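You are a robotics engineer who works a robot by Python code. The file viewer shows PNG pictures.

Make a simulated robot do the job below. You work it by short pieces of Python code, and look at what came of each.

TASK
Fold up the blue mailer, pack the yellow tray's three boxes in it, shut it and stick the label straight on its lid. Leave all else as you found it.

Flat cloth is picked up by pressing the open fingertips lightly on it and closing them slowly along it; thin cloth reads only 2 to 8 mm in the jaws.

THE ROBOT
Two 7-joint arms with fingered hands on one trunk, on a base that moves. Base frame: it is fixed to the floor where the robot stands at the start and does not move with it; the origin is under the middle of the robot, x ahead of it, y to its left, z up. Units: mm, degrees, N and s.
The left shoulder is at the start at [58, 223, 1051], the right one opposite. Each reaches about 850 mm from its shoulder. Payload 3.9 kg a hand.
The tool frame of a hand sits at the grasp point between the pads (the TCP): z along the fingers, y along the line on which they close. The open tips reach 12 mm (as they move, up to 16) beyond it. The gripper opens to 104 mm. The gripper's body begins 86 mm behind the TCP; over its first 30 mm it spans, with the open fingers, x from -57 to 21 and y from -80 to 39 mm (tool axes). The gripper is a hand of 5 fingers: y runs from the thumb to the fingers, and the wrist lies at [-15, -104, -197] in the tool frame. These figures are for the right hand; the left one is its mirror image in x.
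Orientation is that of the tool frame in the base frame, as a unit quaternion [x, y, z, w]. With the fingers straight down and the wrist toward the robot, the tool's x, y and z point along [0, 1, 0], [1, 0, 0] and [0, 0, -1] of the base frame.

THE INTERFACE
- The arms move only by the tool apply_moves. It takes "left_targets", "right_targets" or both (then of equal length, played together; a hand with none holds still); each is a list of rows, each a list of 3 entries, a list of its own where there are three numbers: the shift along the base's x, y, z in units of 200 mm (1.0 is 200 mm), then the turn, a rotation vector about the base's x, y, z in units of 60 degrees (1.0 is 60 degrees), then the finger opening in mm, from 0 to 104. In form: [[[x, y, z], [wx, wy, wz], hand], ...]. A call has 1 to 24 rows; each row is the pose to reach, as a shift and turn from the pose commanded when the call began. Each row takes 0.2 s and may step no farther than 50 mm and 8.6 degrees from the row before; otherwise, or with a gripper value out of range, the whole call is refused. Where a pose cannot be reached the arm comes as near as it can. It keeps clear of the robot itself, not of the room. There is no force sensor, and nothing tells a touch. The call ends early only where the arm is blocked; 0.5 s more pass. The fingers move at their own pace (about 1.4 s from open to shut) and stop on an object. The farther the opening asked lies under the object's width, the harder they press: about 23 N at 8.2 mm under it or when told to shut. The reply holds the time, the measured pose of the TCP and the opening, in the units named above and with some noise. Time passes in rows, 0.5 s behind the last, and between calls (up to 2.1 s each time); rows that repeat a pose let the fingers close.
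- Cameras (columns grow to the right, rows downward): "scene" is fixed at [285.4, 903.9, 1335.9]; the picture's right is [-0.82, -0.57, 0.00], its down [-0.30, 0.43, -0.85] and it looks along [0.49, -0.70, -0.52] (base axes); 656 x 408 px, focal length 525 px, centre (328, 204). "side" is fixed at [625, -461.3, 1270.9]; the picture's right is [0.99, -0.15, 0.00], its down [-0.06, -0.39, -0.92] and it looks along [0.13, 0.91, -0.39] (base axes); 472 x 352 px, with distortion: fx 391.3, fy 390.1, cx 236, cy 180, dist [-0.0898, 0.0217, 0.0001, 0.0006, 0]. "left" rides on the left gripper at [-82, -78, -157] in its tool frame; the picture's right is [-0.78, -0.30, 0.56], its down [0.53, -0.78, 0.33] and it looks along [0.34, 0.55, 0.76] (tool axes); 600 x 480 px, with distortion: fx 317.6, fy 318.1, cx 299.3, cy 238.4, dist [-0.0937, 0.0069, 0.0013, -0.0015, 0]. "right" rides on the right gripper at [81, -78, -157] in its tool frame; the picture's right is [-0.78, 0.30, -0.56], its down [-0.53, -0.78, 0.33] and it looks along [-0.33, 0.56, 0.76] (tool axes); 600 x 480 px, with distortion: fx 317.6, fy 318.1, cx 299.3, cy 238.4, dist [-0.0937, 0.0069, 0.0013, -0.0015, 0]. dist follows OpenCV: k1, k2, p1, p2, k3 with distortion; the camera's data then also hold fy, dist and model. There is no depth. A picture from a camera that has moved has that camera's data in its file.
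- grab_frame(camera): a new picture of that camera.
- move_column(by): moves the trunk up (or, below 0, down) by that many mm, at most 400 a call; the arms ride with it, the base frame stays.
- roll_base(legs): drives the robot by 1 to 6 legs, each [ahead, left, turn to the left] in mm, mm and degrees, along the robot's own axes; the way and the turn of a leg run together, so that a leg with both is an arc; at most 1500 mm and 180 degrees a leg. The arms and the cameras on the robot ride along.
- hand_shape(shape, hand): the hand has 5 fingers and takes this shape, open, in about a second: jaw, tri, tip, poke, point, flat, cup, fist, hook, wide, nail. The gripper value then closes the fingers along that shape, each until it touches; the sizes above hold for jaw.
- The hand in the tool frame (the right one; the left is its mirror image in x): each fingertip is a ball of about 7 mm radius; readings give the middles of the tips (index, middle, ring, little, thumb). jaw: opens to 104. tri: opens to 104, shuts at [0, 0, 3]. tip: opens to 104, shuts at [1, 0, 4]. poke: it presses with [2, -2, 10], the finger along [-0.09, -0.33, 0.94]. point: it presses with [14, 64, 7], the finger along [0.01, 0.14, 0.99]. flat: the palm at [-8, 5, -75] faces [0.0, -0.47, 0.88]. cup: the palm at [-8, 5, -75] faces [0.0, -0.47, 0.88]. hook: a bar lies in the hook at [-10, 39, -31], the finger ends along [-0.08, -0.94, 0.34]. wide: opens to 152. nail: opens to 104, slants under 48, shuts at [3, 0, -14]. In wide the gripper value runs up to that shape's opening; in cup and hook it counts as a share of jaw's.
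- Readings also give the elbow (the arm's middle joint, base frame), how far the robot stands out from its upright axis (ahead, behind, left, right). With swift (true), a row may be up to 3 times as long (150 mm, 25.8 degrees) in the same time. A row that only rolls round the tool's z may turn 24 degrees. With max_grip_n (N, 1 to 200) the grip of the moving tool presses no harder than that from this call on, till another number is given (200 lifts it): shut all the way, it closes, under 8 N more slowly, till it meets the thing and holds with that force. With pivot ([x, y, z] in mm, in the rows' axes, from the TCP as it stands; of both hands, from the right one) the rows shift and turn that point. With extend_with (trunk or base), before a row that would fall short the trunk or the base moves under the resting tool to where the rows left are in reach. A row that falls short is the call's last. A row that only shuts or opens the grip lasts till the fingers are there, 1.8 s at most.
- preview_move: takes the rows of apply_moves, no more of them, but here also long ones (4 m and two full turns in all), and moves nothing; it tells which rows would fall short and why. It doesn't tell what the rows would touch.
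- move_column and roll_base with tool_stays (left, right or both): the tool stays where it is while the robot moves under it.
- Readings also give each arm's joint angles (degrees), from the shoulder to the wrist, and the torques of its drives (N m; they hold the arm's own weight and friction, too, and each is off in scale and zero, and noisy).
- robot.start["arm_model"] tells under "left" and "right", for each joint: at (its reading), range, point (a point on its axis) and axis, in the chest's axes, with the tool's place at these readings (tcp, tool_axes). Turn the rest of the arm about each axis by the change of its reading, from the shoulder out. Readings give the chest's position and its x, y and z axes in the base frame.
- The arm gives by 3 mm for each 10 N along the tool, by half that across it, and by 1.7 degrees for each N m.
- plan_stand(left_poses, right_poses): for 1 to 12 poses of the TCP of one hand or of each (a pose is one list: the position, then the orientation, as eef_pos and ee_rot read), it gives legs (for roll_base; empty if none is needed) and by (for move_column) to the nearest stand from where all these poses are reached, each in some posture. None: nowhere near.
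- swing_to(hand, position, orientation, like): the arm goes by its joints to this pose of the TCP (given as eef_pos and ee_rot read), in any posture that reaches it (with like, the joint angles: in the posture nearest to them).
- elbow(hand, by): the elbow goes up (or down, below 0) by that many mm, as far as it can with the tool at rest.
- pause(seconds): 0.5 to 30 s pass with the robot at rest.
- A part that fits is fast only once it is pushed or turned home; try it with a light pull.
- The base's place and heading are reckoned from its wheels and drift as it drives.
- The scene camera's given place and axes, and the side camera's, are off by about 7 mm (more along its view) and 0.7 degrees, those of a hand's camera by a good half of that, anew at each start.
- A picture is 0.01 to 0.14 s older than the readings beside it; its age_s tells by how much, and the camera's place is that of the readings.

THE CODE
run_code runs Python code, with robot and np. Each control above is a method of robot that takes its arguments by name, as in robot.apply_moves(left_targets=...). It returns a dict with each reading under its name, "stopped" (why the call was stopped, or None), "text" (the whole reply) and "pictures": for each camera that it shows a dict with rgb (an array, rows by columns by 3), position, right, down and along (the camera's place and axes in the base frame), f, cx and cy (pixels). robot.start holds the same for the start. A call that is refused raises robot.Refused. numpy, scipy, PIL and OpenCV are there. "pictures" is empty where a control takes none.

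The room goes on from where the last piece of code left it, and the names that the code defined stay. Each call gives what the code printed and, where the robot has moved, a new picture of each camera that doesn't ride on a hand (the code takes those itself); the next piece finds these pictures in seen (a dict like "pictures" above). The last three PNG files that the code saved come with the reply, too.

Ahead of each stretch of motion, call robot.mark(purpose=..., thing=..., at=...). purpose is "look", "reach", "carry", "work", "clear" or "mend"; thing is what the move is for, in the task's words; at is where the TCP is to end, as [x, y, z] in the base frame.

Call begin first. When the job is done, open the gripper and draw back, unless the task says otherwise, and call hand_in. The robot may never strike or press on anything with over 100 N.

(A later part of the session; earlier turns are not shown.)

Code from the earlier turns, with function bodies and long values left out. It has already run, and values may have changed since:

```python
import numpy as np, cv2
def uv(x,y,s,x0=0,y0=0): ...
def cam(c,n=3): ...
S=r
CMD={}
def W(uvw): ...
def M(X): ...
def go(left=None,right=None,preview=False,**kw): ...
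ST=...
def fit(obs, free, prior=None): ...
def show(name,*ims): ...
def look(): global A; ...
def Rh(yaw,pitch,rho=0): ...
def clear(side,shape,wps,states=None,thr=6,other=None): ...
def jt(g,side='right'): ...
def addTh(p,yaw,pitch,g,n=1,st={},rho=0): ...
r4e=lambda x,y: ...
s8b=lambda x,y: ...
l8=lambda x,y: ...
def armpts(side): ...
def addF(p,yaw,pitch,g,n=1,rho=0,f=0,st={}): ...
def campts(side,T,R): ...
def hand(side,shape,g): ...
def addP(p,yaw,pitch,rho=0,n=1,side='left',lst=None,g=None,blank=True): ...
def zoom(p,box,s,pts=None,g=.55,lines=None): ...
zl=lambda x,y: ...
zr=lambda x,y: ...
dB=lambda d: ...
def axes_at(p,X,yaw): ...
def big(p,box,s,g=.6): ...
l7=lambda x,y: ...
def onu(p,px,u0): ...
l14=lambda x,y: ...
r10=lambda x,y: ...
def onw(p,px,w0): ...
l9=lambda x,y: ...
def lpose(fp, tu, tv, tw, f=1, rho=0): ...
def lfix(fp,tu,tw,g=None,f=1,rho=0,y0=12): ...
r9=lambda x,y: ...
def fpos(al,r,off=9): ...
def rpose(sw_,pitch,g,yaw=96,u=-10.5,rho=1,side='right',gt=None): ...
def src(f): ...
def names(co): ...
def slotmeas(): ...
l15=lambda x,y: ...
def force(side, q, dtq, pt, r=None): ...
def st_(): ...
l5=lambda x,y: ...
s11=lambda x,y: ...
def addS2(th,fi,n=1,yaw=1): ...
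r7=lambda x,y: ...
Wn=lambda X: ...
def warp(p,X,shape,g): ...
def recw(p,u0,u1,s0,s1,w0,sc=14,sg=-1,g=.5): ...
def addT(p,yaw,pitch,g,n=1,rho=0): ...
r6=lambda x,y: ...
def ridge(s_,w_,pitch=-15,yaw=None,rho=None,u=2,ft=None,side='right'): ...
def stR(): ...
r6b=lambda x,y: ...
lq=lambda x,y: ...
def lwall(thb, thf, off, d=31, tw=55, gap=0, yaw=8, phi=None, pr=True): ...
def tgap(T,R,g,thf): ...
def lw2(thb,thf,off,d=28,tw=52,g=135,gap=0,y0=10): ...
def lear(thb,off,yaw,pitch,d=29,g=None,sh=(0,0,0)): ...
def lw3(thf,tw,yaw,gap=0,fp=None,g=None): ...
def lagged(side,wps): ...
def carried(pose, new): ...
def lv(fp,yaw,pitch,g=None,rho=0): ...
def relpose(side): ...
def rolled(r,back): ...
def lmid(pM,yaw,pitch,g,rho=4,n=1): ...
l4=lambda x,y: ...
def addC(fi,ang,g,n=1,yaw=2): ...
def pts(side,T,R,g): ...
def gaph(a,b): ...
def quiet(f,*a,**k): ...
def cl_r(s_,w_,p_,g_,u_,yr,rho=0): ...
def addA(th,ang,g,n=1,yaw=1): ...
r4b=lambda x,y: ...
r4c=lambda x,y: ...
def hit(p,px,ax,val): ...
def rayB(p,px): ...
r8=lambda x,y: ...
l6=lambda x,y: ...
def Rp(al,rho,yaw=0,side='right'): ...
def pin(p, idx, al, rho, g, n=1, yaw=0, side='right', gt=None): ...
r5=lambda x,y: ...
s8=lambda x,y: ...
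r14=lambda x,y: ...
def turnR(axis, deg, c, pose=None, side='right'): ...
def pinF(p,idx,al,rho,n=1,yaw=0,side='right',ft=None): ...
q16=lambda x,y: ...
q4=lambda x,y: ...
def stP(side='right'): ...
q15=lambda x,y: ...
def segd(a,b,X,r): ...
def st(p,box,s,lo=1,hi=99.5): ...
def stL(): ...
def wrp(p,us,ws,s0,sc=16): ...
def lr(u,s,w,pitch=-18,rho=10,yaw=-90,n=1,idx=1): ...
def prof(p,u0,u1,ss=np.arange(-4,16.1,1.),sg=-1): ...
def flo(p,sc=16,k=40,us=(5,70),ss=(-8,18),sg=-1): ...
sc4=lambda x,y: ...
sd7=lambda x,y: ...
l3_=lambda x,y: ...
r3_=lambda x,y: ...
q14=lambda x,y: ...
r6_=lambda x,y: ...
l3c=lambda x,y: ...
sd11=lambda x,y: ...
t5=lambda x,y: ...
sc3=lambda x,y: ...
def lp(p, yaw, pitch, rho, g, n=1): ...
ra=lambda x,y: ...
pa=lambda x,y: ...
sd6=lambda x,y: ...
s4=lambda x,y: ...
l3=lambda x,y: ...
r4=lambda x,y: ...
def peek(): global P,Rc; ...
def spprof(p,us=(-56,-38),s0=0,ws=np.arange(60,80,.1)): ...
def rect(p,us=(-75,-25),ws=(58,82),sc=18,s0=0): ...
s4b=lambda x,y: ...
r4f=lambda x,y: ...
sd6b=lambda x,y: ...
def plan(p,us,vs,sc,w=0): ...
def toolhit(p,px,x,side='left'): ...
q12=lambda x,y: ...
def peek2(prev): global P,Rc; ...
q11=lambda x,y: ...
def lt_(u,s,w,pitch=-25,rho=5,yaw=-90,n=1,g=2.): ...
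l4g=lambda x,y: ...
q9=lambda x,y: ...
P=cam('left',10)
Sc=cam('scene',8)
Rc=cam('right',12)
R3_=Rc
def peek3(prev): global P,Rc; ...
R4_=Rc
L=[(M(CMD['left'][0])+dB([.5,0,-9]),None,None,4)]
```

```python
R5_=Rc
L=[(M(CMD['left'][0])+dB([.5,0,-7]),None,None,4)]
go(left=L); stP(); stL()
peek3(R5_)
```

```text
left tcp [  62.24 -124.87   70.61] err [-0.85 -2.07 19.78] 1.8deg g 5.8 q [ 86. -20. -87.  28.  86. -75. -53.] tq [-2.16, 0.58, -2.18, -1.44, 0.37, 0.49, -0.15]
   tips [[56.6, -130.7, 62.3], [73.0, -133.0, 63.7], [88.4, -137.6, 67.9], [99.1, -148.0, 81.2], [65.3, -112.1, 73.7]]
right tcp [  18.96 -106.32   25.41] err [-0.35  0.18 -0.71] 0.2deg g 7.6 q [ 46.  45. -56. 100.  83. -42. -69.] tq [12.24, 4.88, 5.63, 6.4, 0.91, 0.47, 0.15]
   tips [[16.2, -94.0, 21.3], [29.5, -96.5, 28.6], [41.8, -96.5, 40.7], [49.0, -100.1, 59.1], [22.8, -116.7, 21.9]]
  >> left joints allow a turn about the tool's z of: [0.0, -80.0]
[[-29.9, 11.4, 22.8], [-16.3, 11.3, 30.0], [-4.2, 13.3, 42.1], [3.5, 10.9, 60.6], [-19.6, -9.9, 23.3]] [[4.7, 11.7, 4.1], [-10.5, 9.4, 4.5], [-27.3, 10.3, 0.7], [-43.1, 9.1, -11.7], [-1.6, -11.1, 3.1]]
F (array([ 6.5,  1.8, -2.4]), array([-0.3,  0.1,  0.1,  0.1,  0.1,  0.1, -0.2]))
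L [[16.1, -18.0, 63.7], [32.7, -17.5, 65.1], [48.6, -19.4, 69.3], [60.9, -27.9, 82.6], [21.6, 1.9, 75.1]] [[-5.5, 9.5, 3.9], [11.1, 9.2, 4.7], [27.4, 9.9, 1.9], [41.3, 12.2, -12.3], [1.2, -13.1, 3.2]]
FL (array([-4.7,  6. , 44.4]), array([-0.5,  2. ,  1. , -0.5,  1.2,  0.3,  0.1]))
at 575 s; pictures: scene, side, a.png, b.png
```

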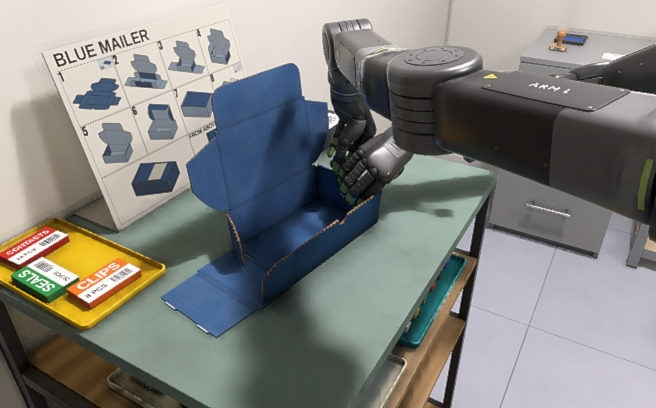

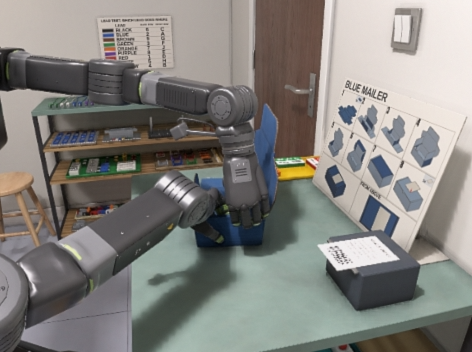

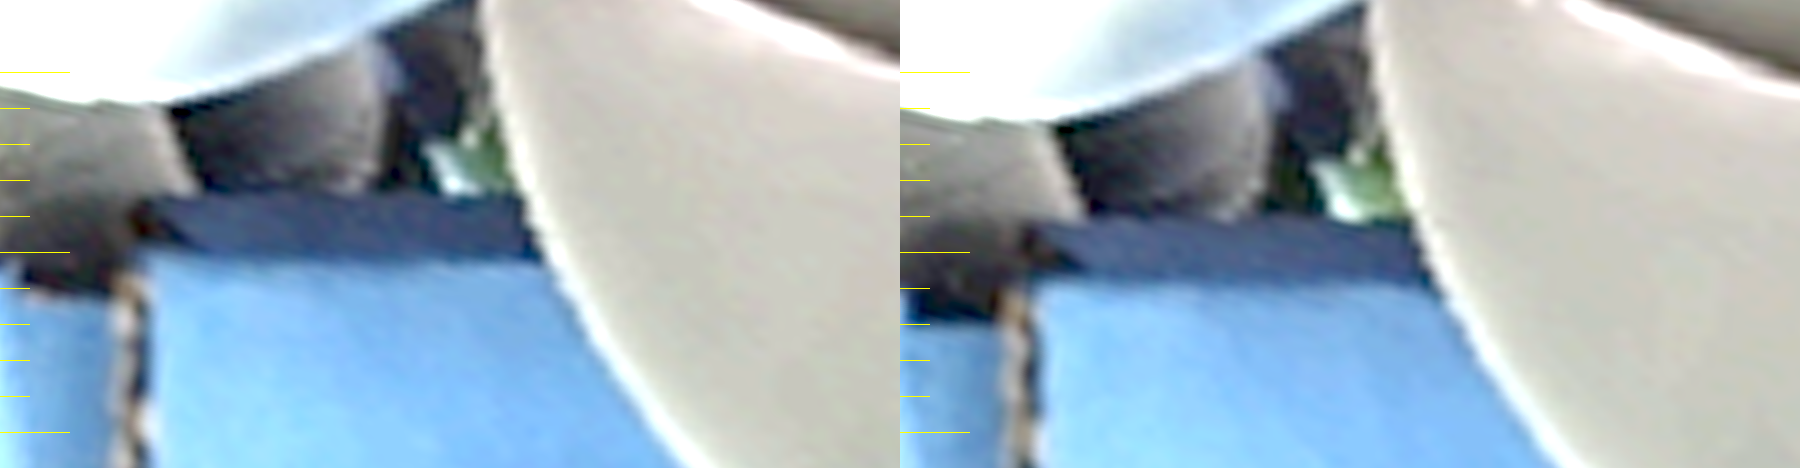

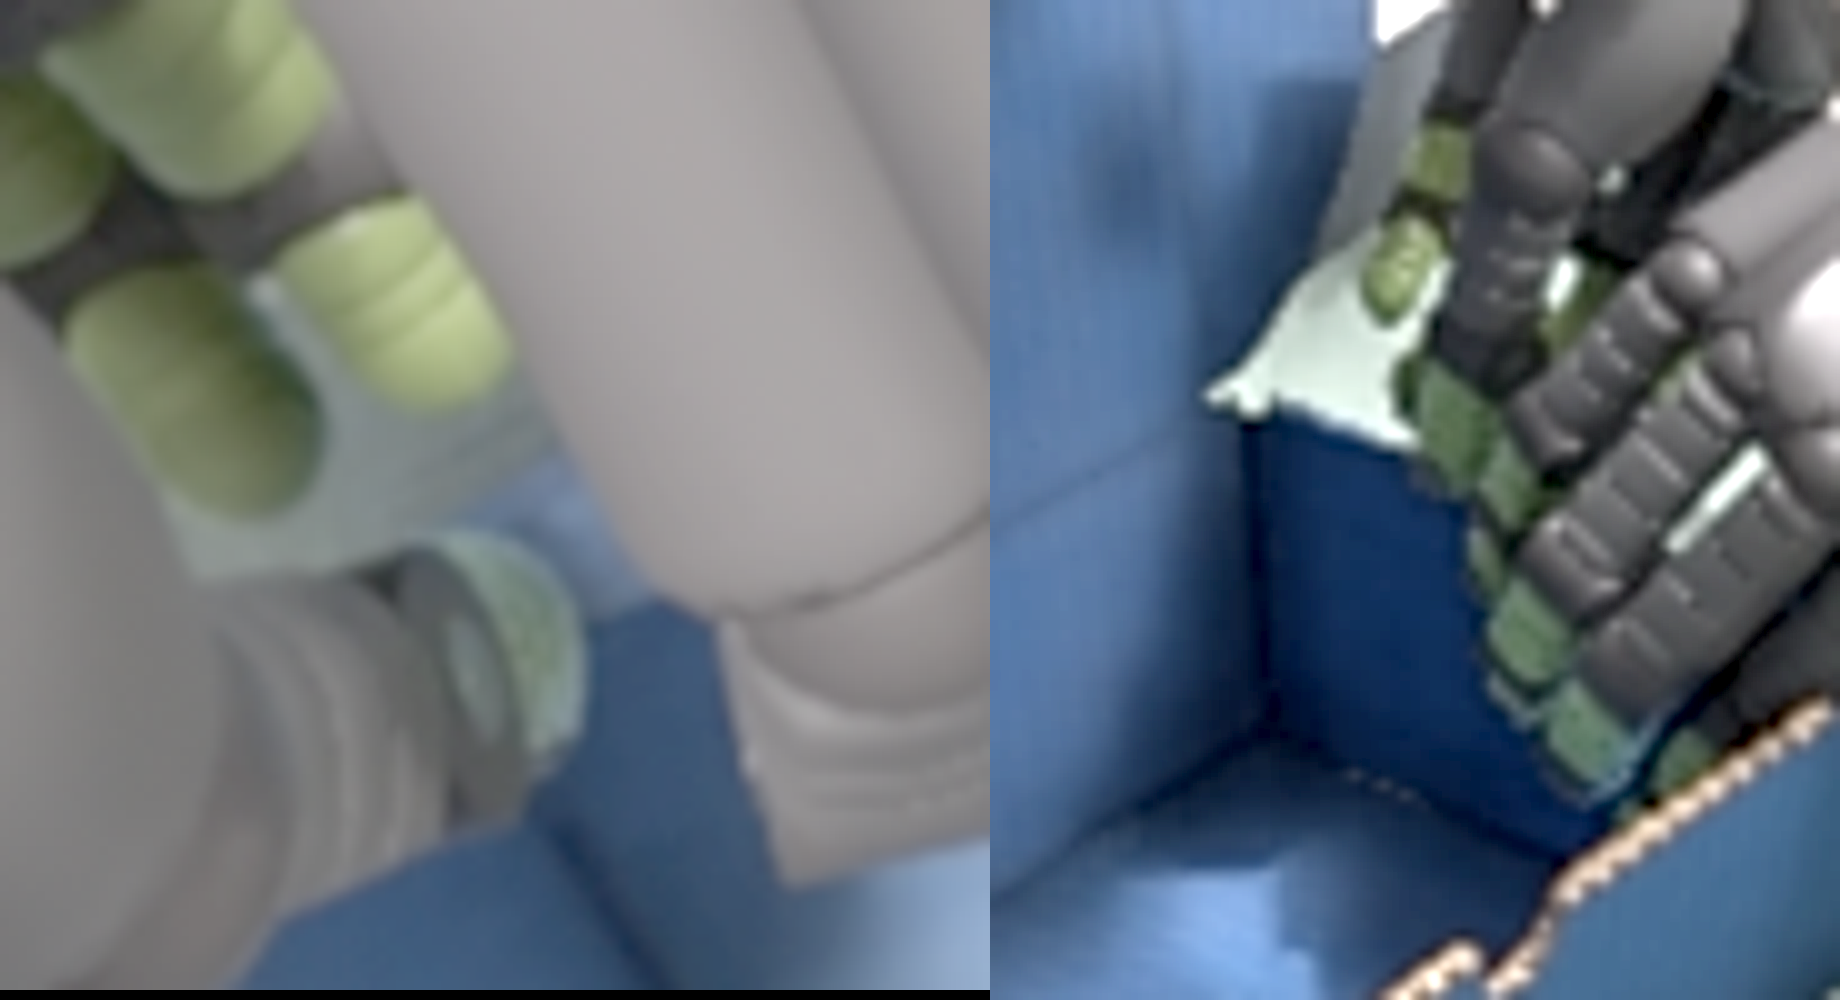

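```python
R6_=Rc
go(right=[(None,None,0.,3)],max_grip_n=18); stP(); stL()
peek3(R6_)
```

```text
left tcp [  62.74 -124.82   71.21] err [-0.35 -2.01 20.38] 1.8deg g 4.5 q [ 86. -20. -87.  28.  86. -75. -53.] tq [-3.1, 0.61, -2.52, -0.86, 0.65, 0.53, -0.11]
   tips [[57.1, -130.7, 62.9], [73.5, -132.9, 64.3], [88.9, -137.5, 68.5], [99.6, -148.0, 81.8], [64.2, -113.8, 73.4]]
right tcp [  19.23 -106.65   24.91] err [-0.07 -0.15 -1.21] 0.2deg g 5.9 q [ 46.  45. -56. 100.  83. -42. -69.] tq [12.45, 4.09, 5.26, 6.84, 1.28, 0.5, 0.22]
   tips [[13.9, -94.9, 20.8], [29.3, -98.5, 28.1], [41.3, -98.5, 41.6], [48.3, -100.4, 57.9], [20.2, -115.0, 21.3]]
  >> right joints allow a turn about the tool's z of: [100.0, -60.0]
[[-32.0, 10.1, 22.2], [-16.2, 9.2, 29.5], [-4.4, 11.3, 43.0], [2.8, 10.5, 59.3], [-22.4, -8.6, 22.7]] [[6.9, 11.3, 2.7], [-10.1, 7.8, 3.9], [-27.4, 9.0, -1.2], [-41.9, 9.1, -11.6], [0.9, -8.9, 2.1]]
F (array([ 7.2,  0.5, -2.7]), array([-0.1,  0.1, -0.1, -0.2,  0.2,  0.1, -0.1]))
L [[16.6, -17.8, 64.3], [33.2, -17.3, 65.7], [49.1, -19.3, 69.9], [61.4, -27.7, 83.2], [20.8, -0.0, 74.8]] [[-5.5, 9.5, 3.9], [11.1, 9.2, 4.7], [27.4, 9.9, 1.9], [41.3, 12.2, -12.3], [-0.2, -10.9, 3.0]]
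FL (array([-4.4,  6.6, 46. ]), array([-0.5,  2.4,  0.8, -0.1,  1.4,  0.3,  0.1]))
at 576 s; pictures: scene, side, a.png, b.png
```

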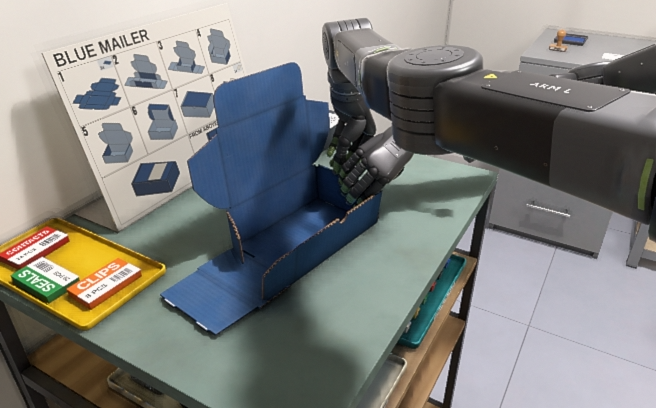

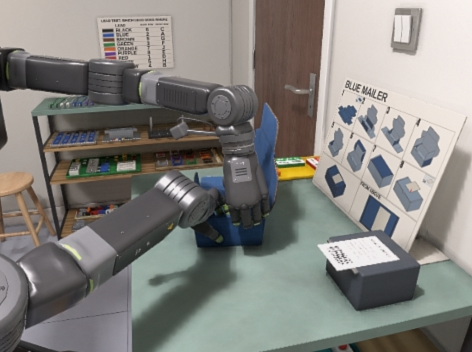

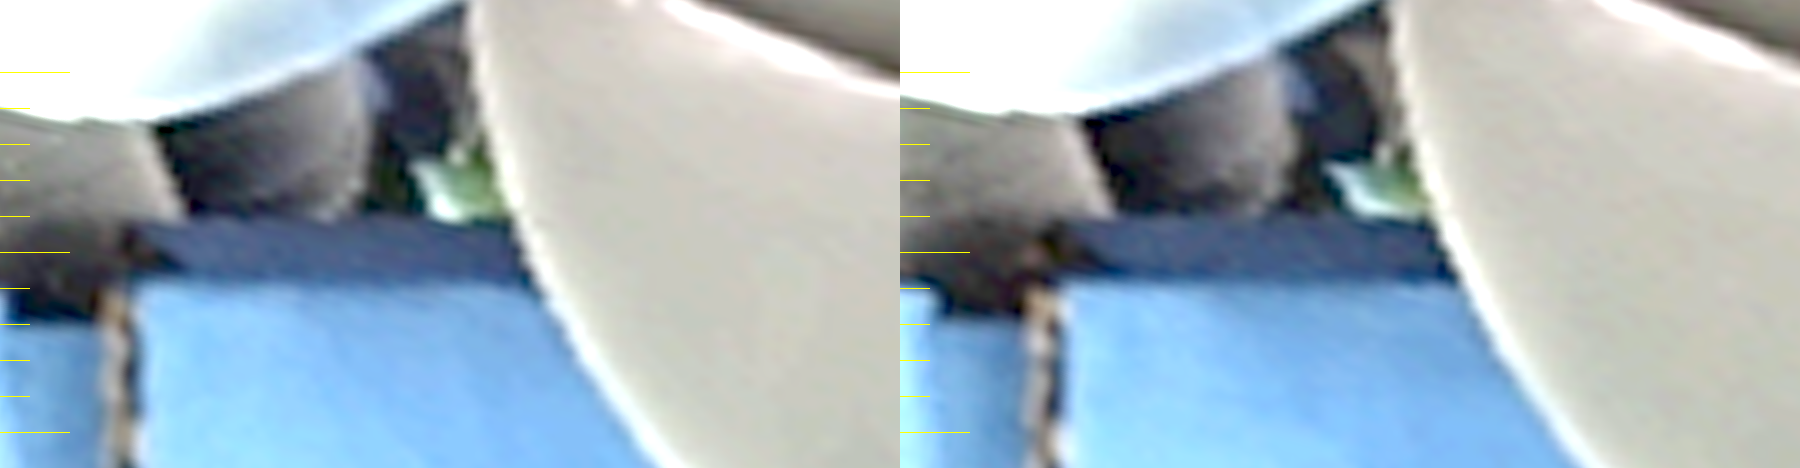

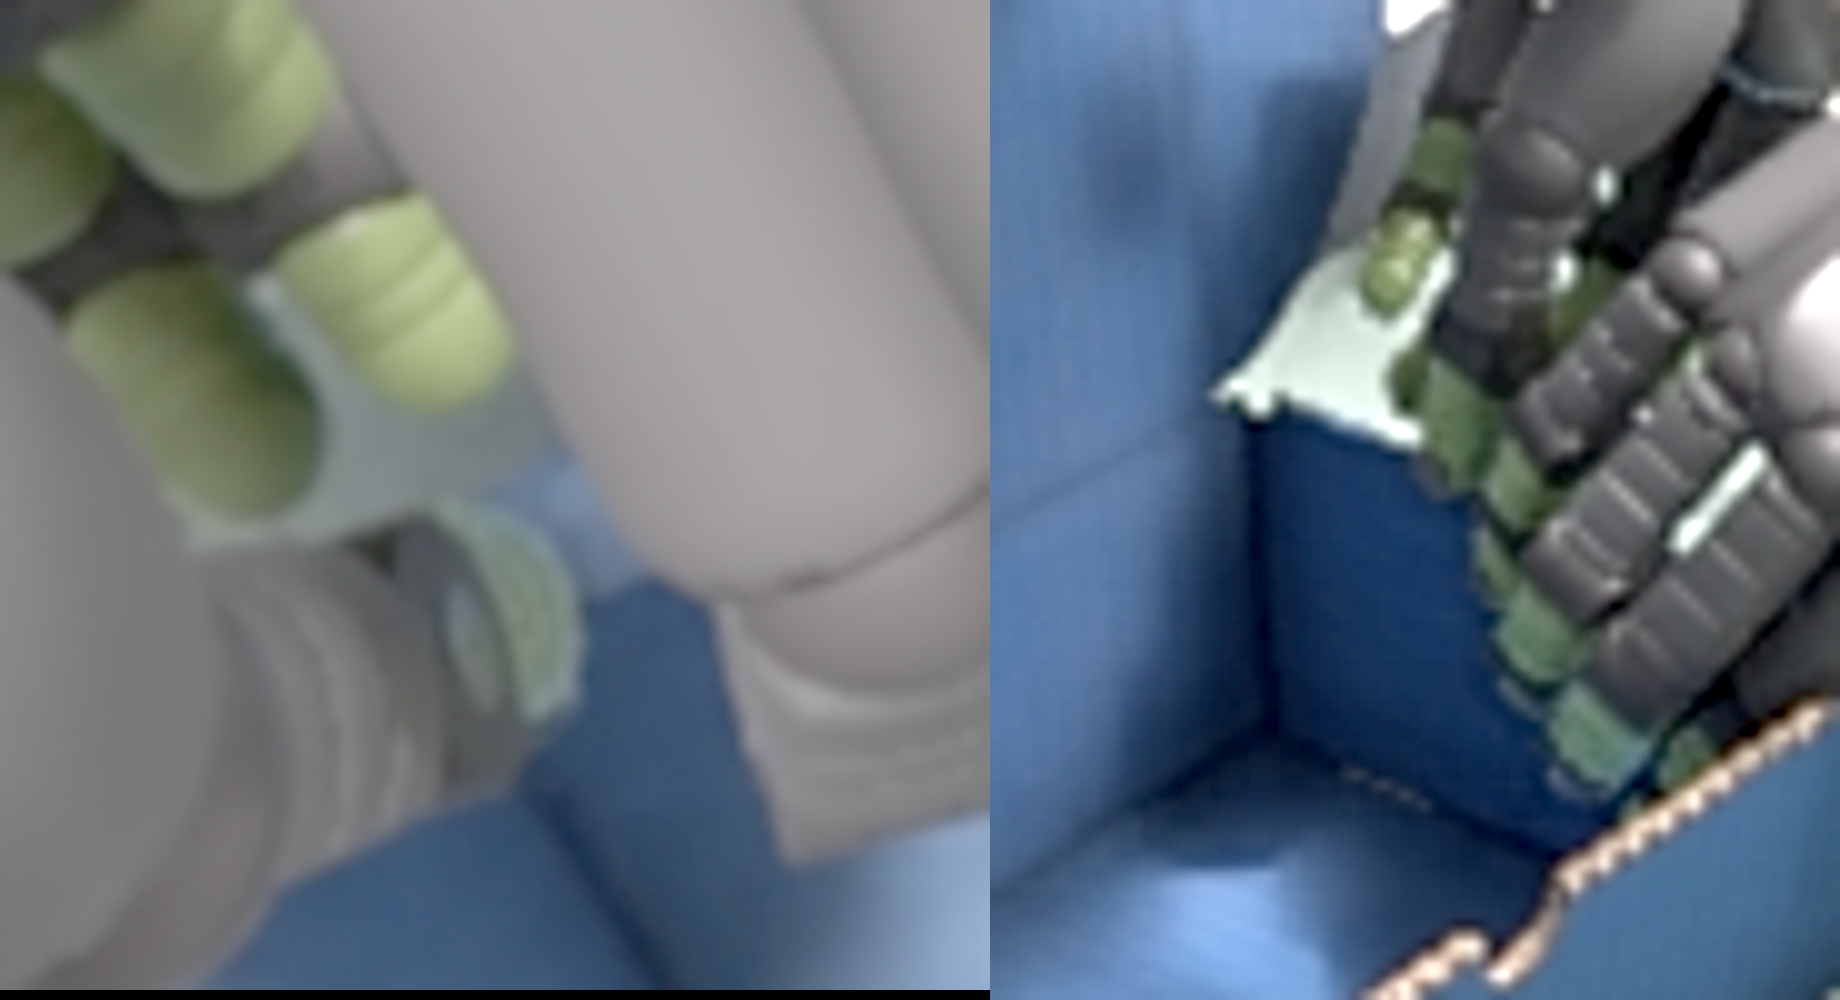

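```python
R7_=Rc
L=[(None,None,None,2),(M(CMD['left'][0])+dB([0,0,34]),None,None,4)]
Rr=[(None,None,0.,4),(None,None,19.,1),(None,None,19.,3)]
robot.mark(purpose='work',thing='blue mailer right side wall: check that the tabs hold',at=[float(x) for x in W(L[-1][0])])
go(left=L,right=Rr); stP(); stL()
peek3(R7_)
```

```text
left tcp [  63.02 -121.63   86.01] err [-0.08  1.18  1.18] 1.0deg g 5.7 q [ 87. -18. -85.  31.  87. -77. -52.] tq [19.53, -1.45, 4.06, 0.74, 0.26, 0.46, -0.17]
   tips [[56.6, -128.4, 77.1], [73.7, -129.8, 79.0], [89.1, -134.4, 82.9], [100.1, -144.7, 96.0], [64.3, -111.2, 87.9]]
right tcp [  18.73 -106.7    25.91] err [-0.58 -0.2  -0.21] 0.2deg g 22.3 q [ 46.  46. -56. 101.  82. -42. -68.] tq [11.92, 5.41, 5.48, 4.83, 0.39, 0.9, 0.15]
   tips [[13.8, -86.7, 23.2], [29.0, -89.6, 31.1], [40.4, -91.8, 41.4], [48.2, -90.5, 60.5], [20.8, -123.9, 21.7]]
  >> left joints allow a turn about the tool's z of: [0.0, -100.0]
  >> right joints allow a turn about the tool's z of: [100.0, -50.0]
[[-33.5, 18.2, 24.6], [-18.0, 18.0, 32.5], [-6.4, 17.7, 42.8], [1.1, 20.3, 61.9], [-20.3, -17.3, 23.1]] [[6.0, 19.6, 3.2], [-11.1, 16.9, 4.0], [-26.3, 15.5, 0.9], [-42.9, 19.2, -10.9], [0.1, -17.8, 1.6]]
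F (array([2. , 1.3, 0.8]), array([-0.5,  0.3,  0. ,  0.2,  0.1,  0.3, -0.1]))
L [[15.7, -15.6, 78.5], [32.8, -14.2, 80.4], [48.8, -16.1, 84.3], [61.3, -24.5, 97.5], [20.5, 2.6, 89.3]] [[-6.1, 10.6, 4.1], [11.1, 9.2, 4.7], [27.4, 9.9, 1.9], [41.3, 12.2, -12.3], [-0.3, -10.3, 2.9]]
FL (array([-0.2,  0. ,  1.5]), array([-0.1,  0.3,  0.2,  0.1,  0.1,  0. ,  0. ]))
at 578 s; pictures: scene, side, a.png, b.png
```

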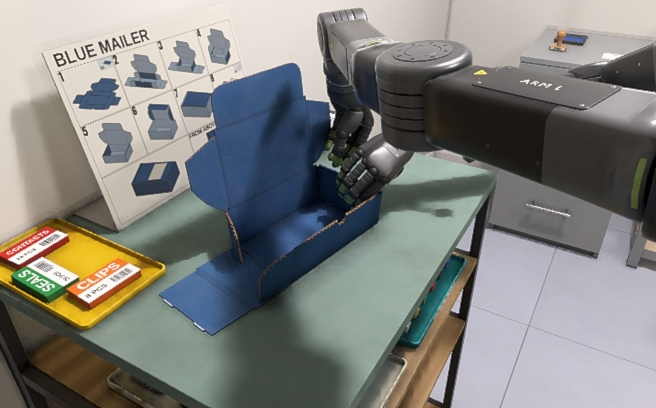

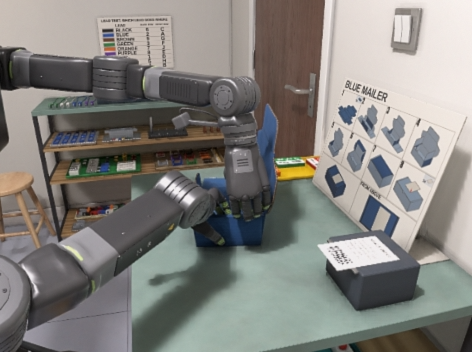

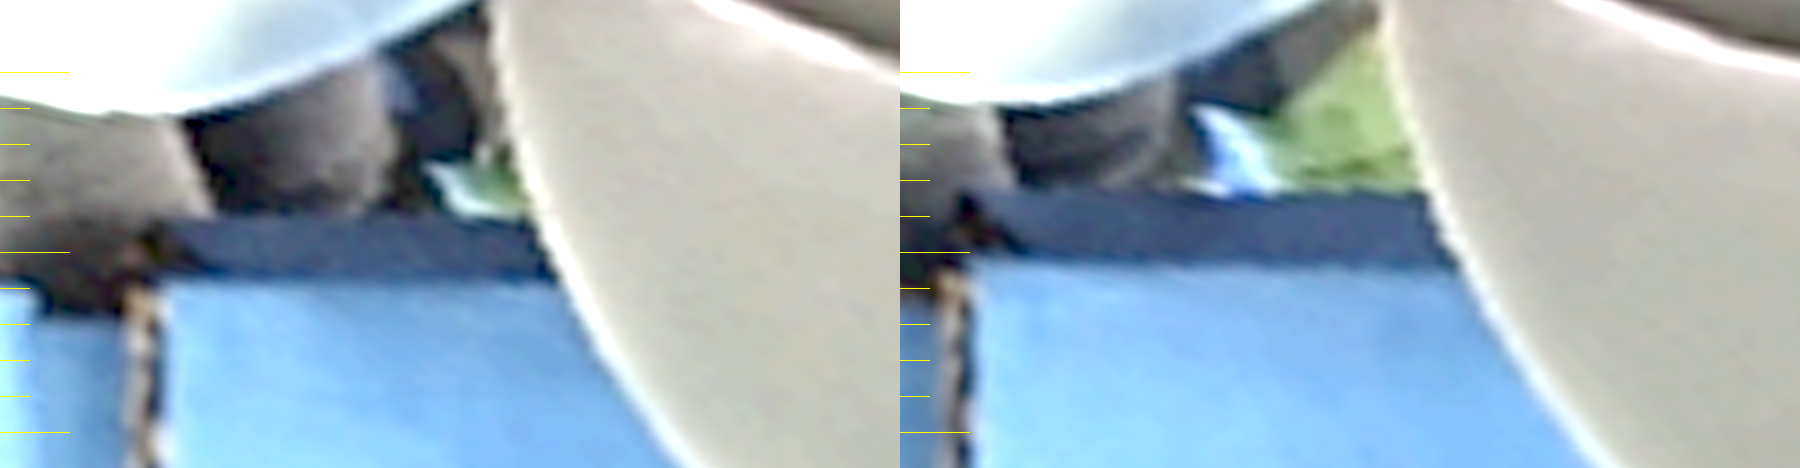

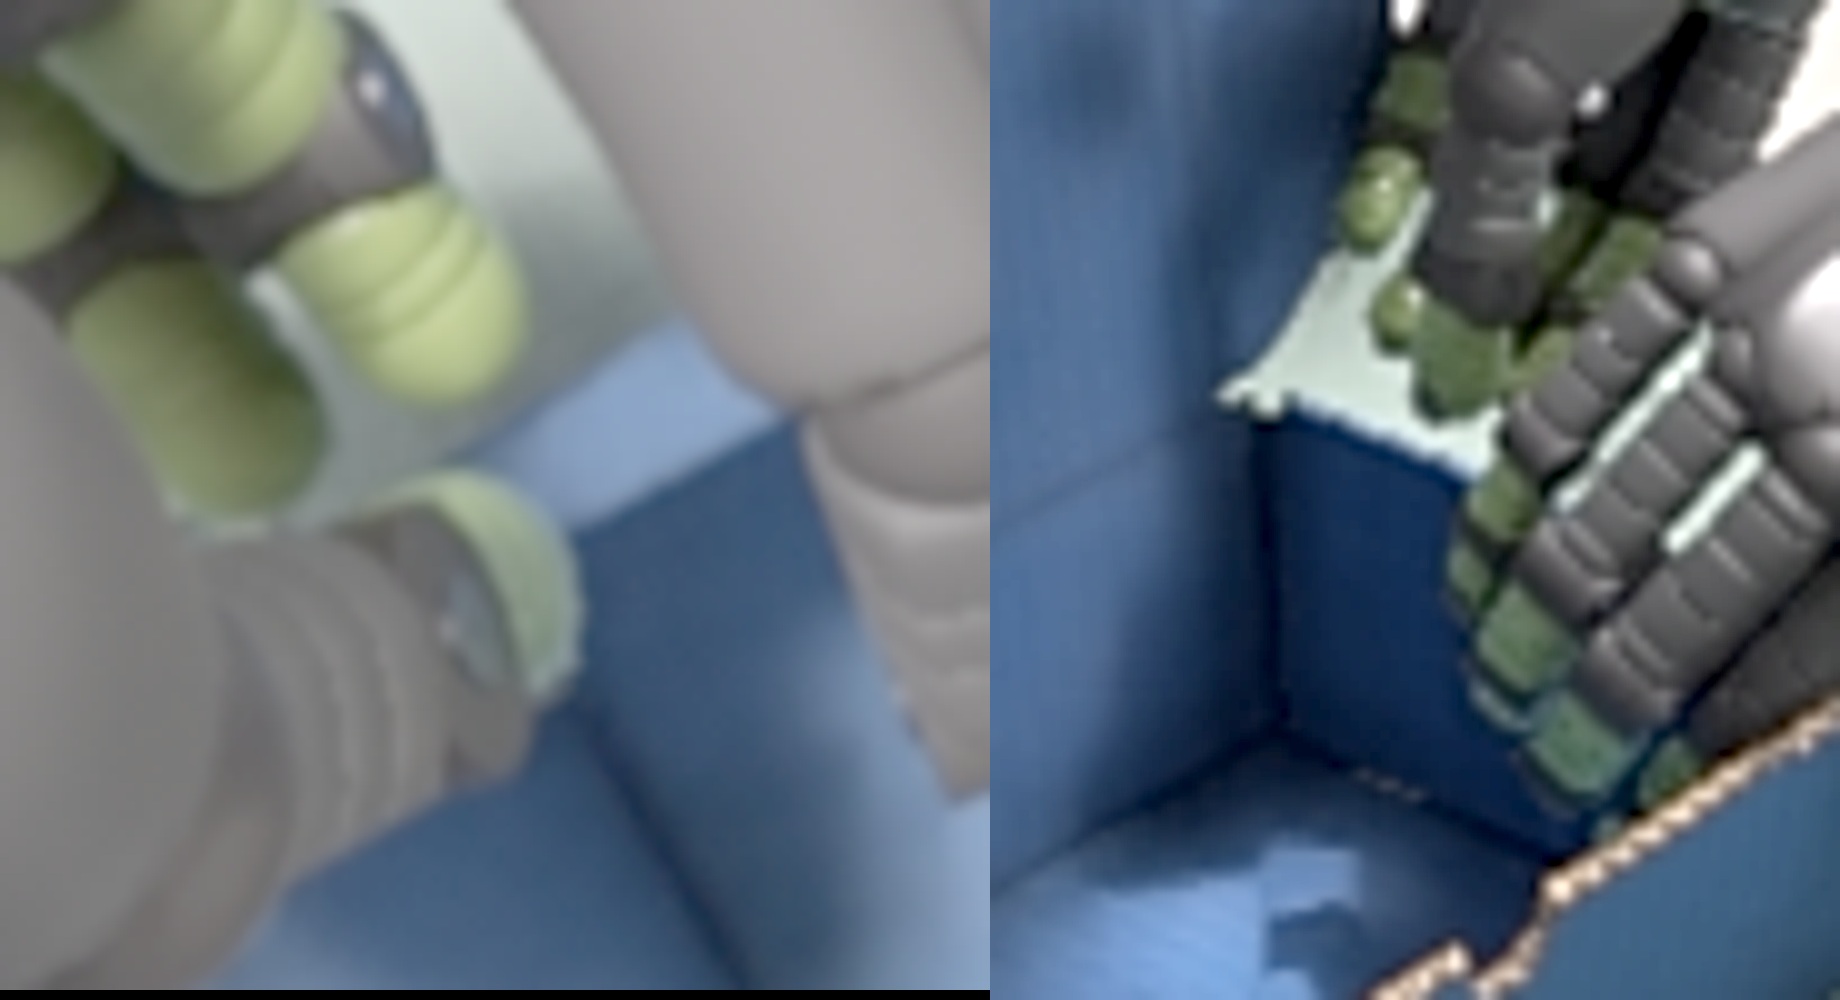

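```python
Sc=cam('scene',8); P=cam('left',8); Rc=cam('right',8); Sd=cam('side',8)
show('a.png',big(Sd,(150,70,300,260),6,g=.6),big(Sc,(155,55,405,355),4,g=.7))
show('l.png',big(Rc,(210,70,460,400),4,g=.4),big(P,(350,200,600,480),4,g=.45))
```

```text
at 578 s; pictures: a.png, l.png
```

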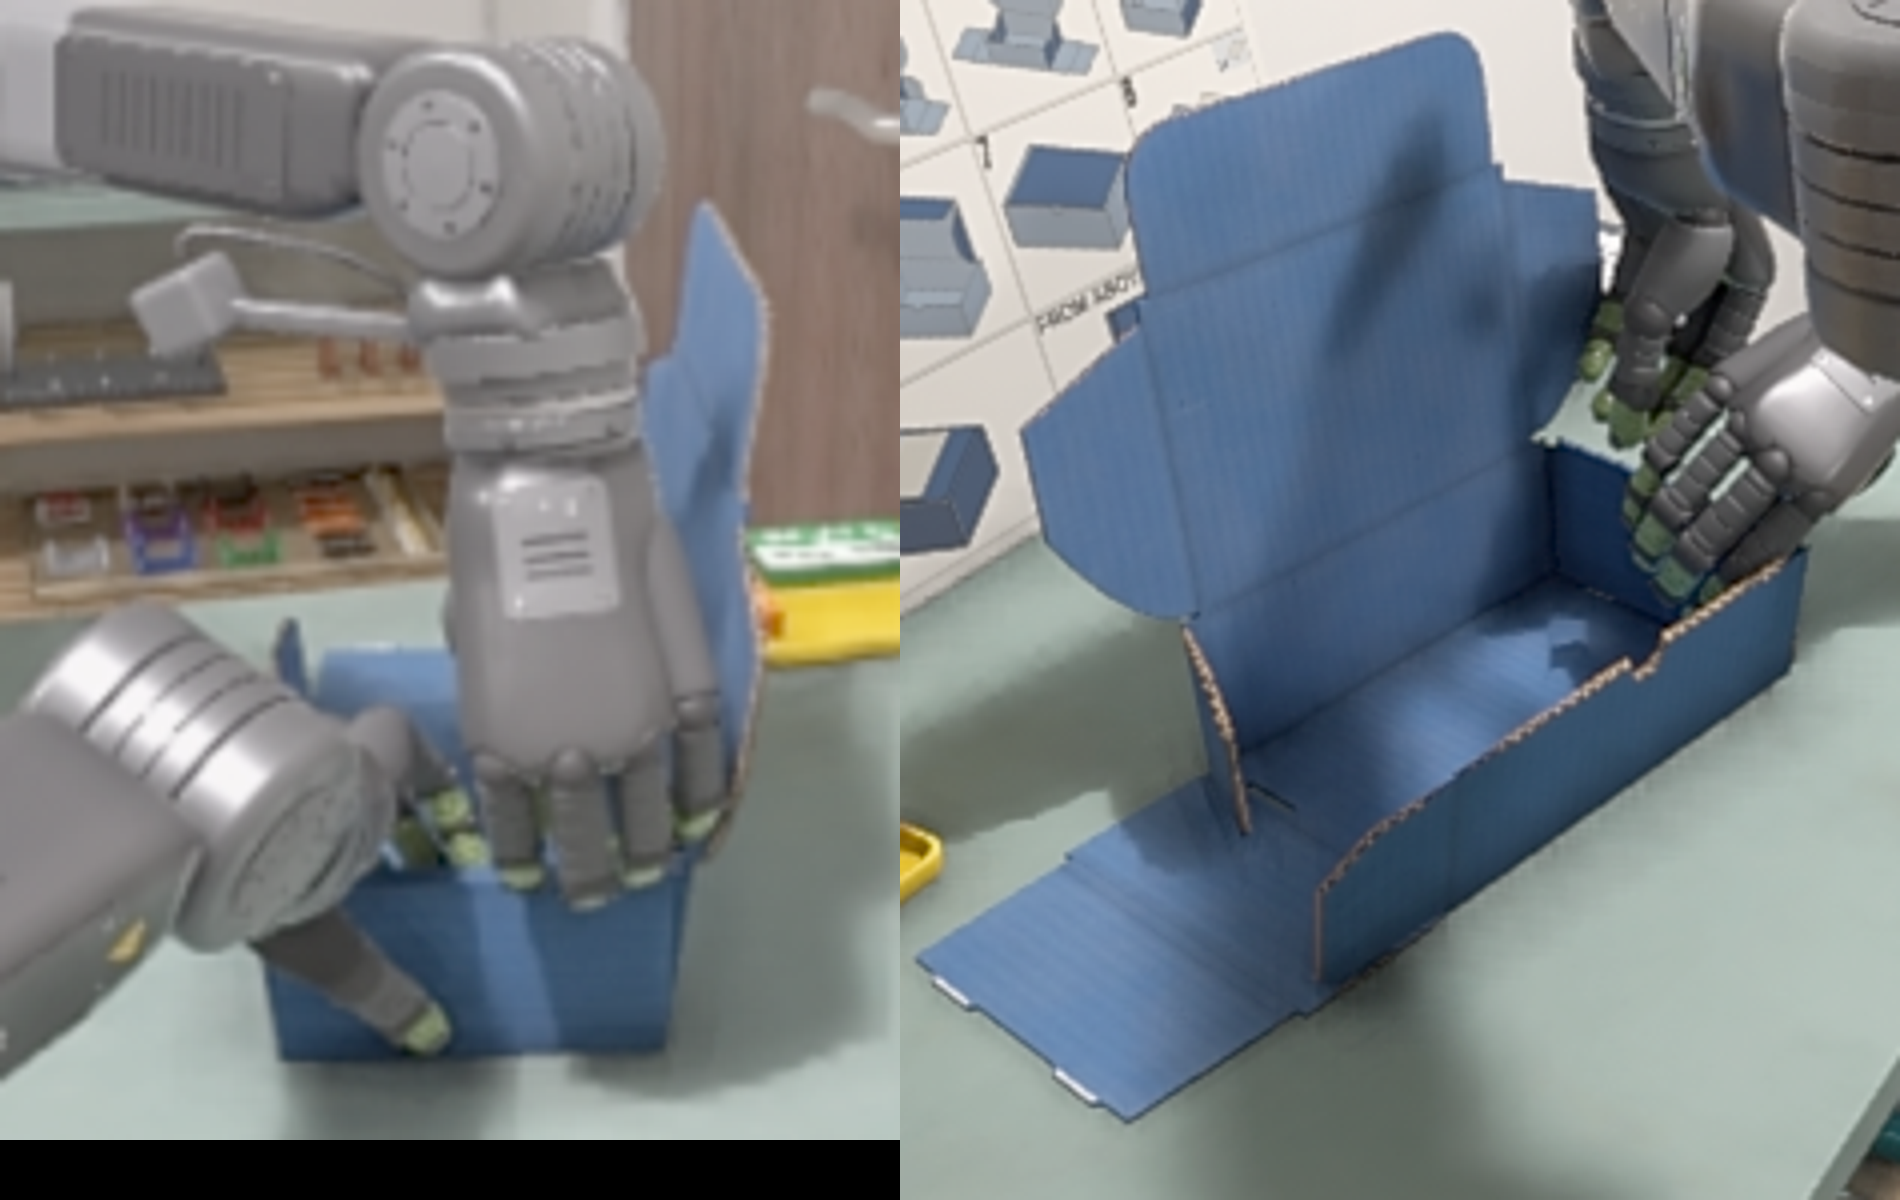

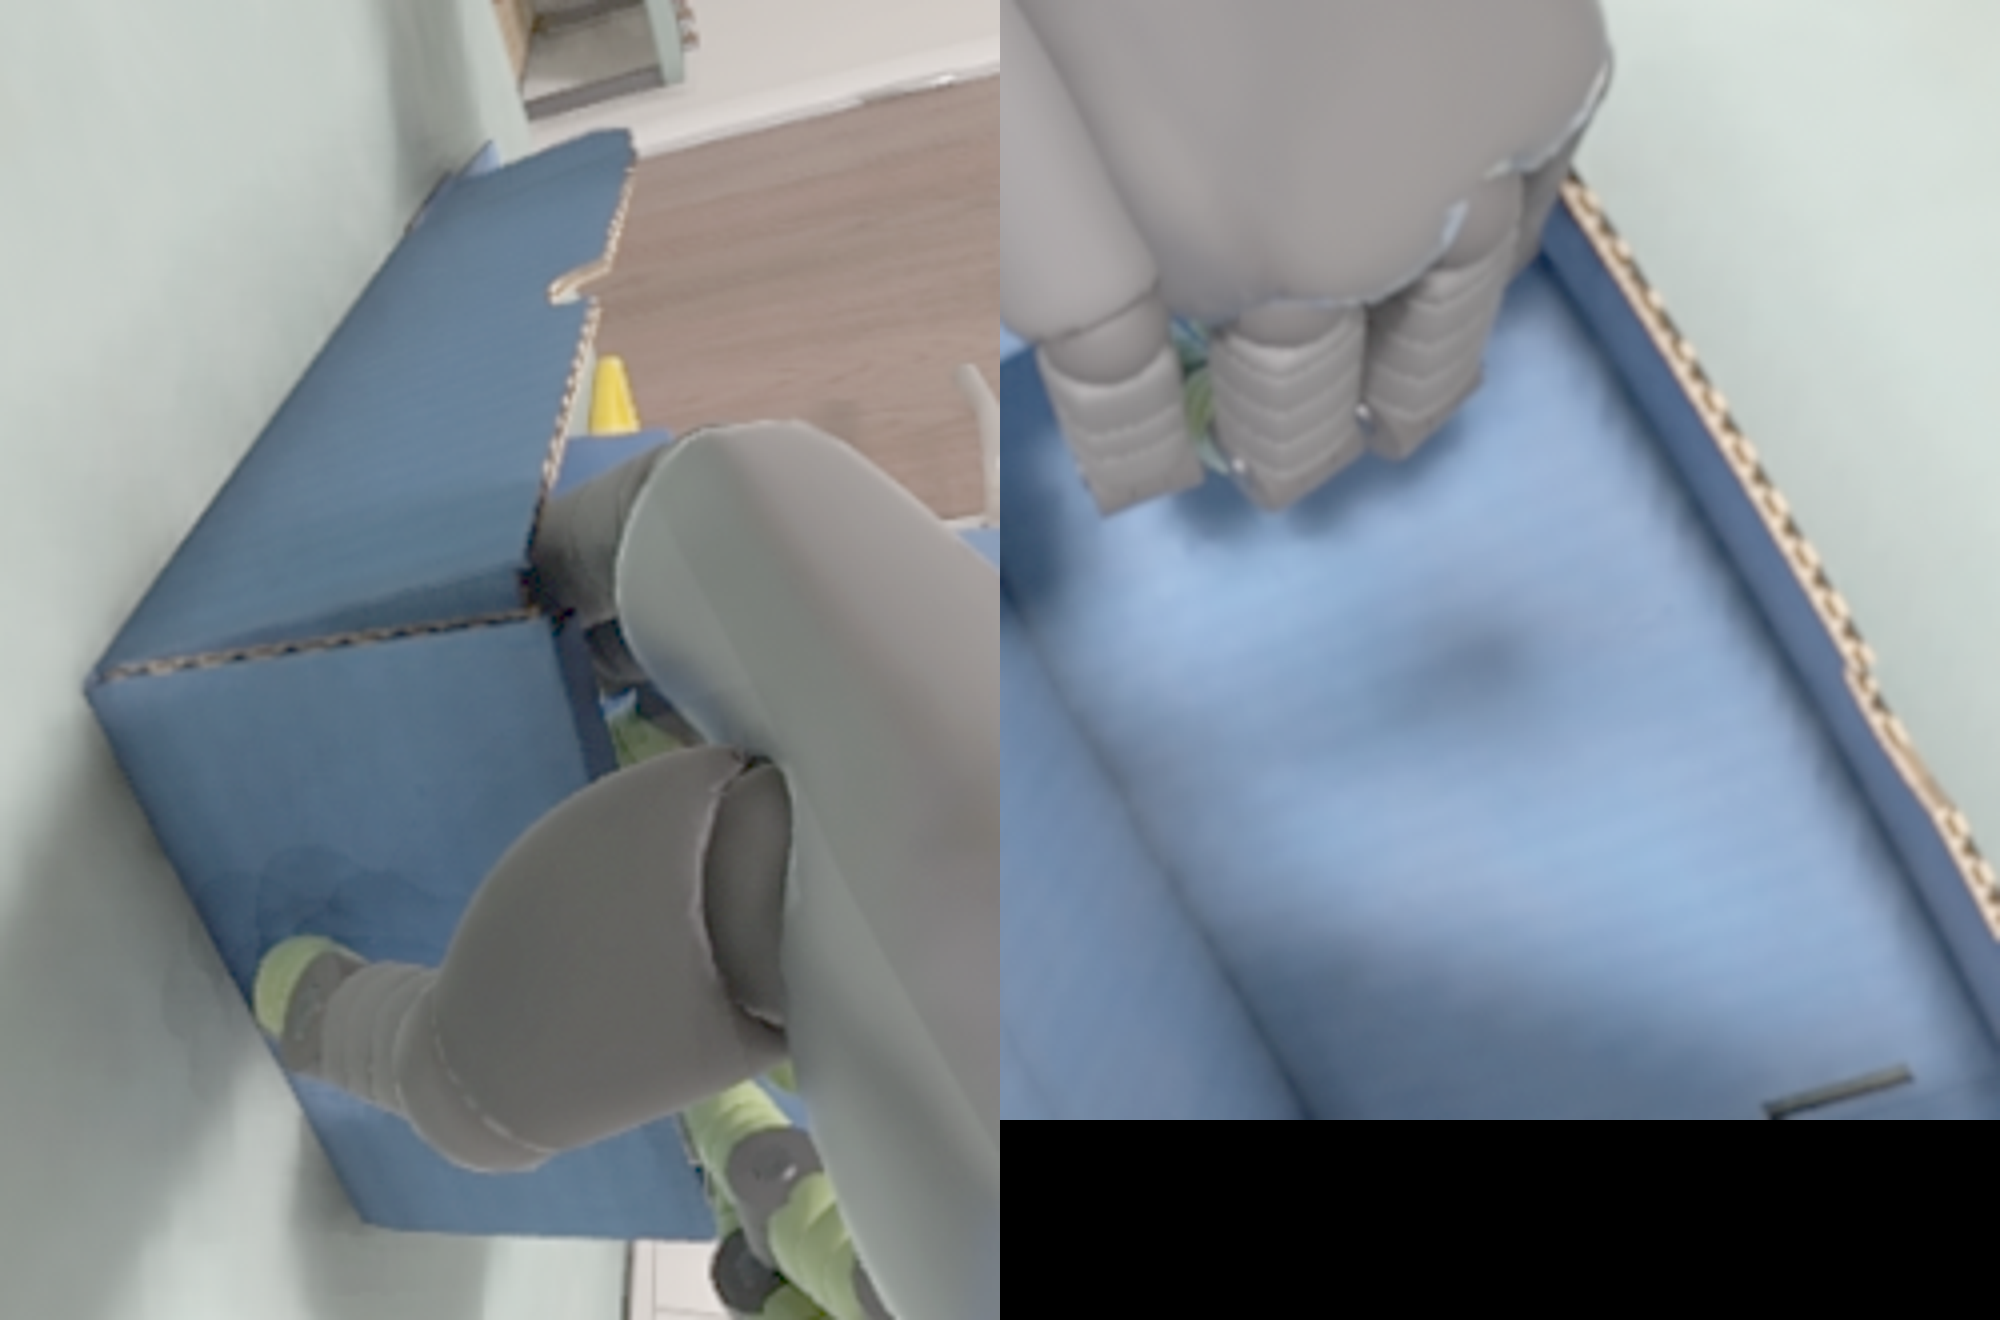

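```python
l4h=lambda x,y:np.array(uv(x-1000,y,4,350,200))
obs=[(Sc,s4b(915,961),'inL',(60,248,-1)),(Sc,s4b(1131,1122),'inL',(-60,248,-1)),(Sc,s4b(1021,431),'dustL',(236,155.3)),(Sc,s4b(1320,893),'earLF',(-116.5,166.7)),(Sc,s4b(1320,983),'earLF',(-72,166.7)),(Sc,s4b(1660,634),'front',(-134,-11,-1)),
(Sc,s4b(1249,835),'earLB',(71,166.7)),(Sc,s4b(1790,668),'outR',(-68,-107,-2)),(Sc,s4b(1595,190),'dustR',(236,-155.3)),
(P,l4h(1763,1103),'base',(-21.2,98.8)),(P,l4h(1915,1078),'base',(-48.8,103.3)),
(Rc,r4f(85,688),'outR',(-68,-107,-2)),(Rc,r4f(362,1222),'outR',(68,-107,-2)),(Rc,r4f(598,301),'front',(-134,-11,-1)),(Rc,r4f(716,1240),'outR',(68,-176.5,-2)),(Rc,r4f(545,610),'outR',(-68,-176.5,-2)),(Sd,sd6b(281,1060),'outR',(-68,-107,-2)),(Sd,sd6b(665,1051),'outR',(68,-107,-2))]
ST.update(w=0,roll=0,spR=86,inR=94,outL=0)
fit(obs,['u','v','yaw','front','back','earLF','earLB','outR']); yB=ST['yaw']; stP()
ST_a=dict(ST)
new=(36,-20,0)
pr=(M(CMD['right'][0])+dB([0,-.5,0]),CMD['right'][1],0.)
Rr=[pr[:3]+(2,),(None,None,0.,1),carried(pr,new)+(7,)]
ST.update(u=new[0],v=new[1],yaw=new[2]); yB=0.
T=M(CMD['left'][0])
L=[(T+[-4,0,32],None,10.,2)];SS=[dict(ST_a)]
R=Rh(-55,-18,4); L.append((np.array([10,-10,150.]),R,40.,5)); SS.append({})
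addTh([-86,120,110],-15,-3,66,5); addTh([-88,153,78],0,0,66,2)
XR,rR=armpts('right')
clear('left','jaw',L,SS,thr=12,other=(XR,rR)); go(left=L,right=Rr,preview=True)
```

```text
{'u': 61.8, 'v': -4.6, 'yaw': -11.2, 'front': 85.2, 'back': 84.4, 'earLF': 3.3, 'earLB': 65.3, 'outR': 91.0} res [[0.1, -0.1], [-1.5, 0.2], [-1.0, 0.4], [-1.0, 0.5], [-0.5, 1.4], [1.3, 2.2], [0.3, 1.3], [1.2, 0.8], [0.1, 0.3], [-0.1, -1.7], [0.9, -0.9], [0.2, -1.1], [2.5, 3.1], [-1.6, 1.2], [2.6, 0.2], [3.5, 0.3], [-1.4, -0.4], [0.2, -0.5]]
[[-31.2, 17.1, 24.2], [-15.7, 17.3, 32.1], [-4.1, 17.3, 42.4], [3.3, 20.1, 61.5], [-17.0, -18.0, 22.7]] [[6.0, 19.6, 3.2], [-11.1, 16.9, 4.0], [-26.3, 15.5, 0.9], [-42.9, 19.2, -10.9], [0.1, -17.8, 1.6]]
F (array([2. , 1.3, 0.8]), array([-0.5,  0.3,  0. ,  0.2,  0.1,  0.3, -0.1]))
66 [[-9.0, 93.0, 105.0], [-5.0, 110.0, 104.0], [0.0, 125.0, 108.0], [-86.0, 120.0, 110.0]]
66 [[-7.0, 147.0, 77.0], [-7.0, 164.0, 76.0], [-6.0, 181.0, 80.0], [-88.0, 153.0, 78.0]]
0 wp 0 {'dustR': (6.4, 'l2')}
1 wp 0 {'dustR': (10.2, 'l2')}
2 wp 1 {'hand': (11.8, 'i2')}
3 wp 1 {'hand': (3.8, 'i2')}
4 wp 1 {'hand': (2.8, 'i2')}
5 wp 1 {'hand': (8.9, 'i2')}
6 wp 1 {}
7 wp 1 {}
8 wp 2 {}
9 wp 2 {}
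10 wp 2 {}
11 wp 2 {}
12 wp 2 {}
13 wp 3 {}
14 wp 3 {}
15 rows: every row is in reach
left fingertips at the last pose, as now bent (base frame): [[655.0, 451.0, 899.0], [653.0, 468.0, 899.0], [652.0, 484.0, 902.0], [653.0, 499.0, 915.0], [634.0, 455.0, 901.0]]
right fingertips at the last pose, as now bent (base frame): [[681.0, 215.0, 846.0], [696.0, 216.0, 854.0], [708.0, 217.0, 865.0], [715.0, 220.0, 884.0], [699.0, 181.0, 843.0]]
at 578 s; pictures: scene, side
```

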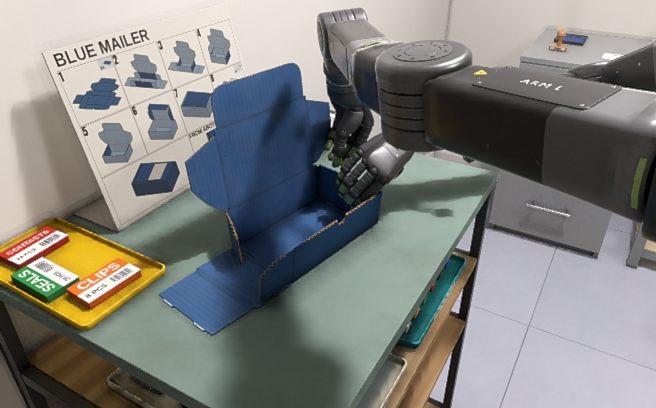

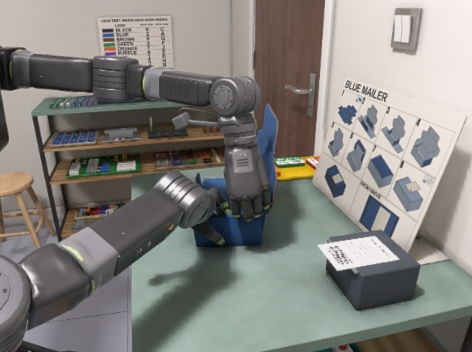

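```python
Rr=[(None,None,None,1),pr[:3]+(2,),(None,None,0.,3),carried(pr,new)+(7,)]
L=[(T+[-3,6,48],None,10.,2)];SS=[dict(ST_a)]
L.append((np.array([42,-25,160.]),Rh(-70,-18,5),30.,4)); SS.append(dict(ST_a))
addTh([-84,110,118],-18,-4,66,6); addTh([-88,153,80],0,0,66,3)
clear('left','jaw',L,SS,thr=12,other=(XR,rR))
robot.mark(purpose='carry',thing='blue mailer (square it up); left hand to the left front ear',at=[float(x) for x in W(Rr[-1][0])])
go(left=L,right=Rr,max_grip_n=22); look(); stP()
```

```text
66 [[-9.0, 79.0, 111.0], [-4.0, 96.0, 111.0], [2.0, 111.0, 115.0], [-84.0, 110.0, 118.0]]
66 [[-7.0, 147.0, 79.0], [-7.0, 164.0, 78.0], [-6.0, 181.0, 82.0], [-88.0, 153.0, 80.0]]
0 wp 0 {'dustR': (6.8, 'l2')}
1 wp 0 {'dustR': (11.6, 'l2')}
2 wp 1 {}
3 wp 1 {}
4 wp 1 {}
5 wp 1 {}
6 wp 2 {}
7 wp 2 {}
8 wp 2 {}
9 wp 2 {}
10 wp 2 {}
11 wp 2 {}
12 wp 2 {}
13 wp 3 {}
14 wp 3 {}
15 wp 3 {}
left tcp [-11.43 133.54  82.71] err [-0.43  0.54  0.34] 0.5deg g 66.8 q [ 82.  43. -91. 117.  44. -78.  79.] tq [15.03, 0.06, 7.3, 0.82, -0.51, 0.33, -0.16]
   tips [[28.2, 126.8, 78.5], [28.9, 144.6, 78.6], [30.3, 161.6, 81.1], [30.7, 175.1, 94.3], [-52.8, 133.8, 79.8]]
right tcp [  19.16 -106.34   25.71] err [-0.05  0.65 -0.41] 0.4deg g 2.3 q [ 45.  45. -56. 100.  82. -42. -69.] tq [12.66, 5.14, 5.98, 5.05, 0.37, 1.07, 0.19]
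   tips [[15.5, -95.5, 20.7], [31.1, -98.4, 30.0], [42.7, -102.0, 41.4], [48.6, -102.7, 60.2], [22.1, -116.1, 21.3]]
  >> left joints allow a turn about the tool's z of: [220.0, -110.0]
  >> right joints allow a turn about the tool's z of: [100.0, -220.0]
[[-20.5, 31.5, 21.7], [-4.9, 28.6, 31.0], [6.7, 25.0, 42.4], [12.6, 24.3, 61.2], [-13.9, 10.9, 22.3]] [[5.9, 10.2, 4.1], [-12.3, 7.6, 3.9], [-28.2, 4.9, -0.3], [-43.1, 6.6, -13.1], [-0.3, -10.5, 3.6]]
F (array([ 1.6,  1. , -0.2]), array([-0.4,  0.2,  0. ,  0.1,  0. ,  0.2, -0. ]))
at 582 s; pictures: scene, side, a.png, b.png
```

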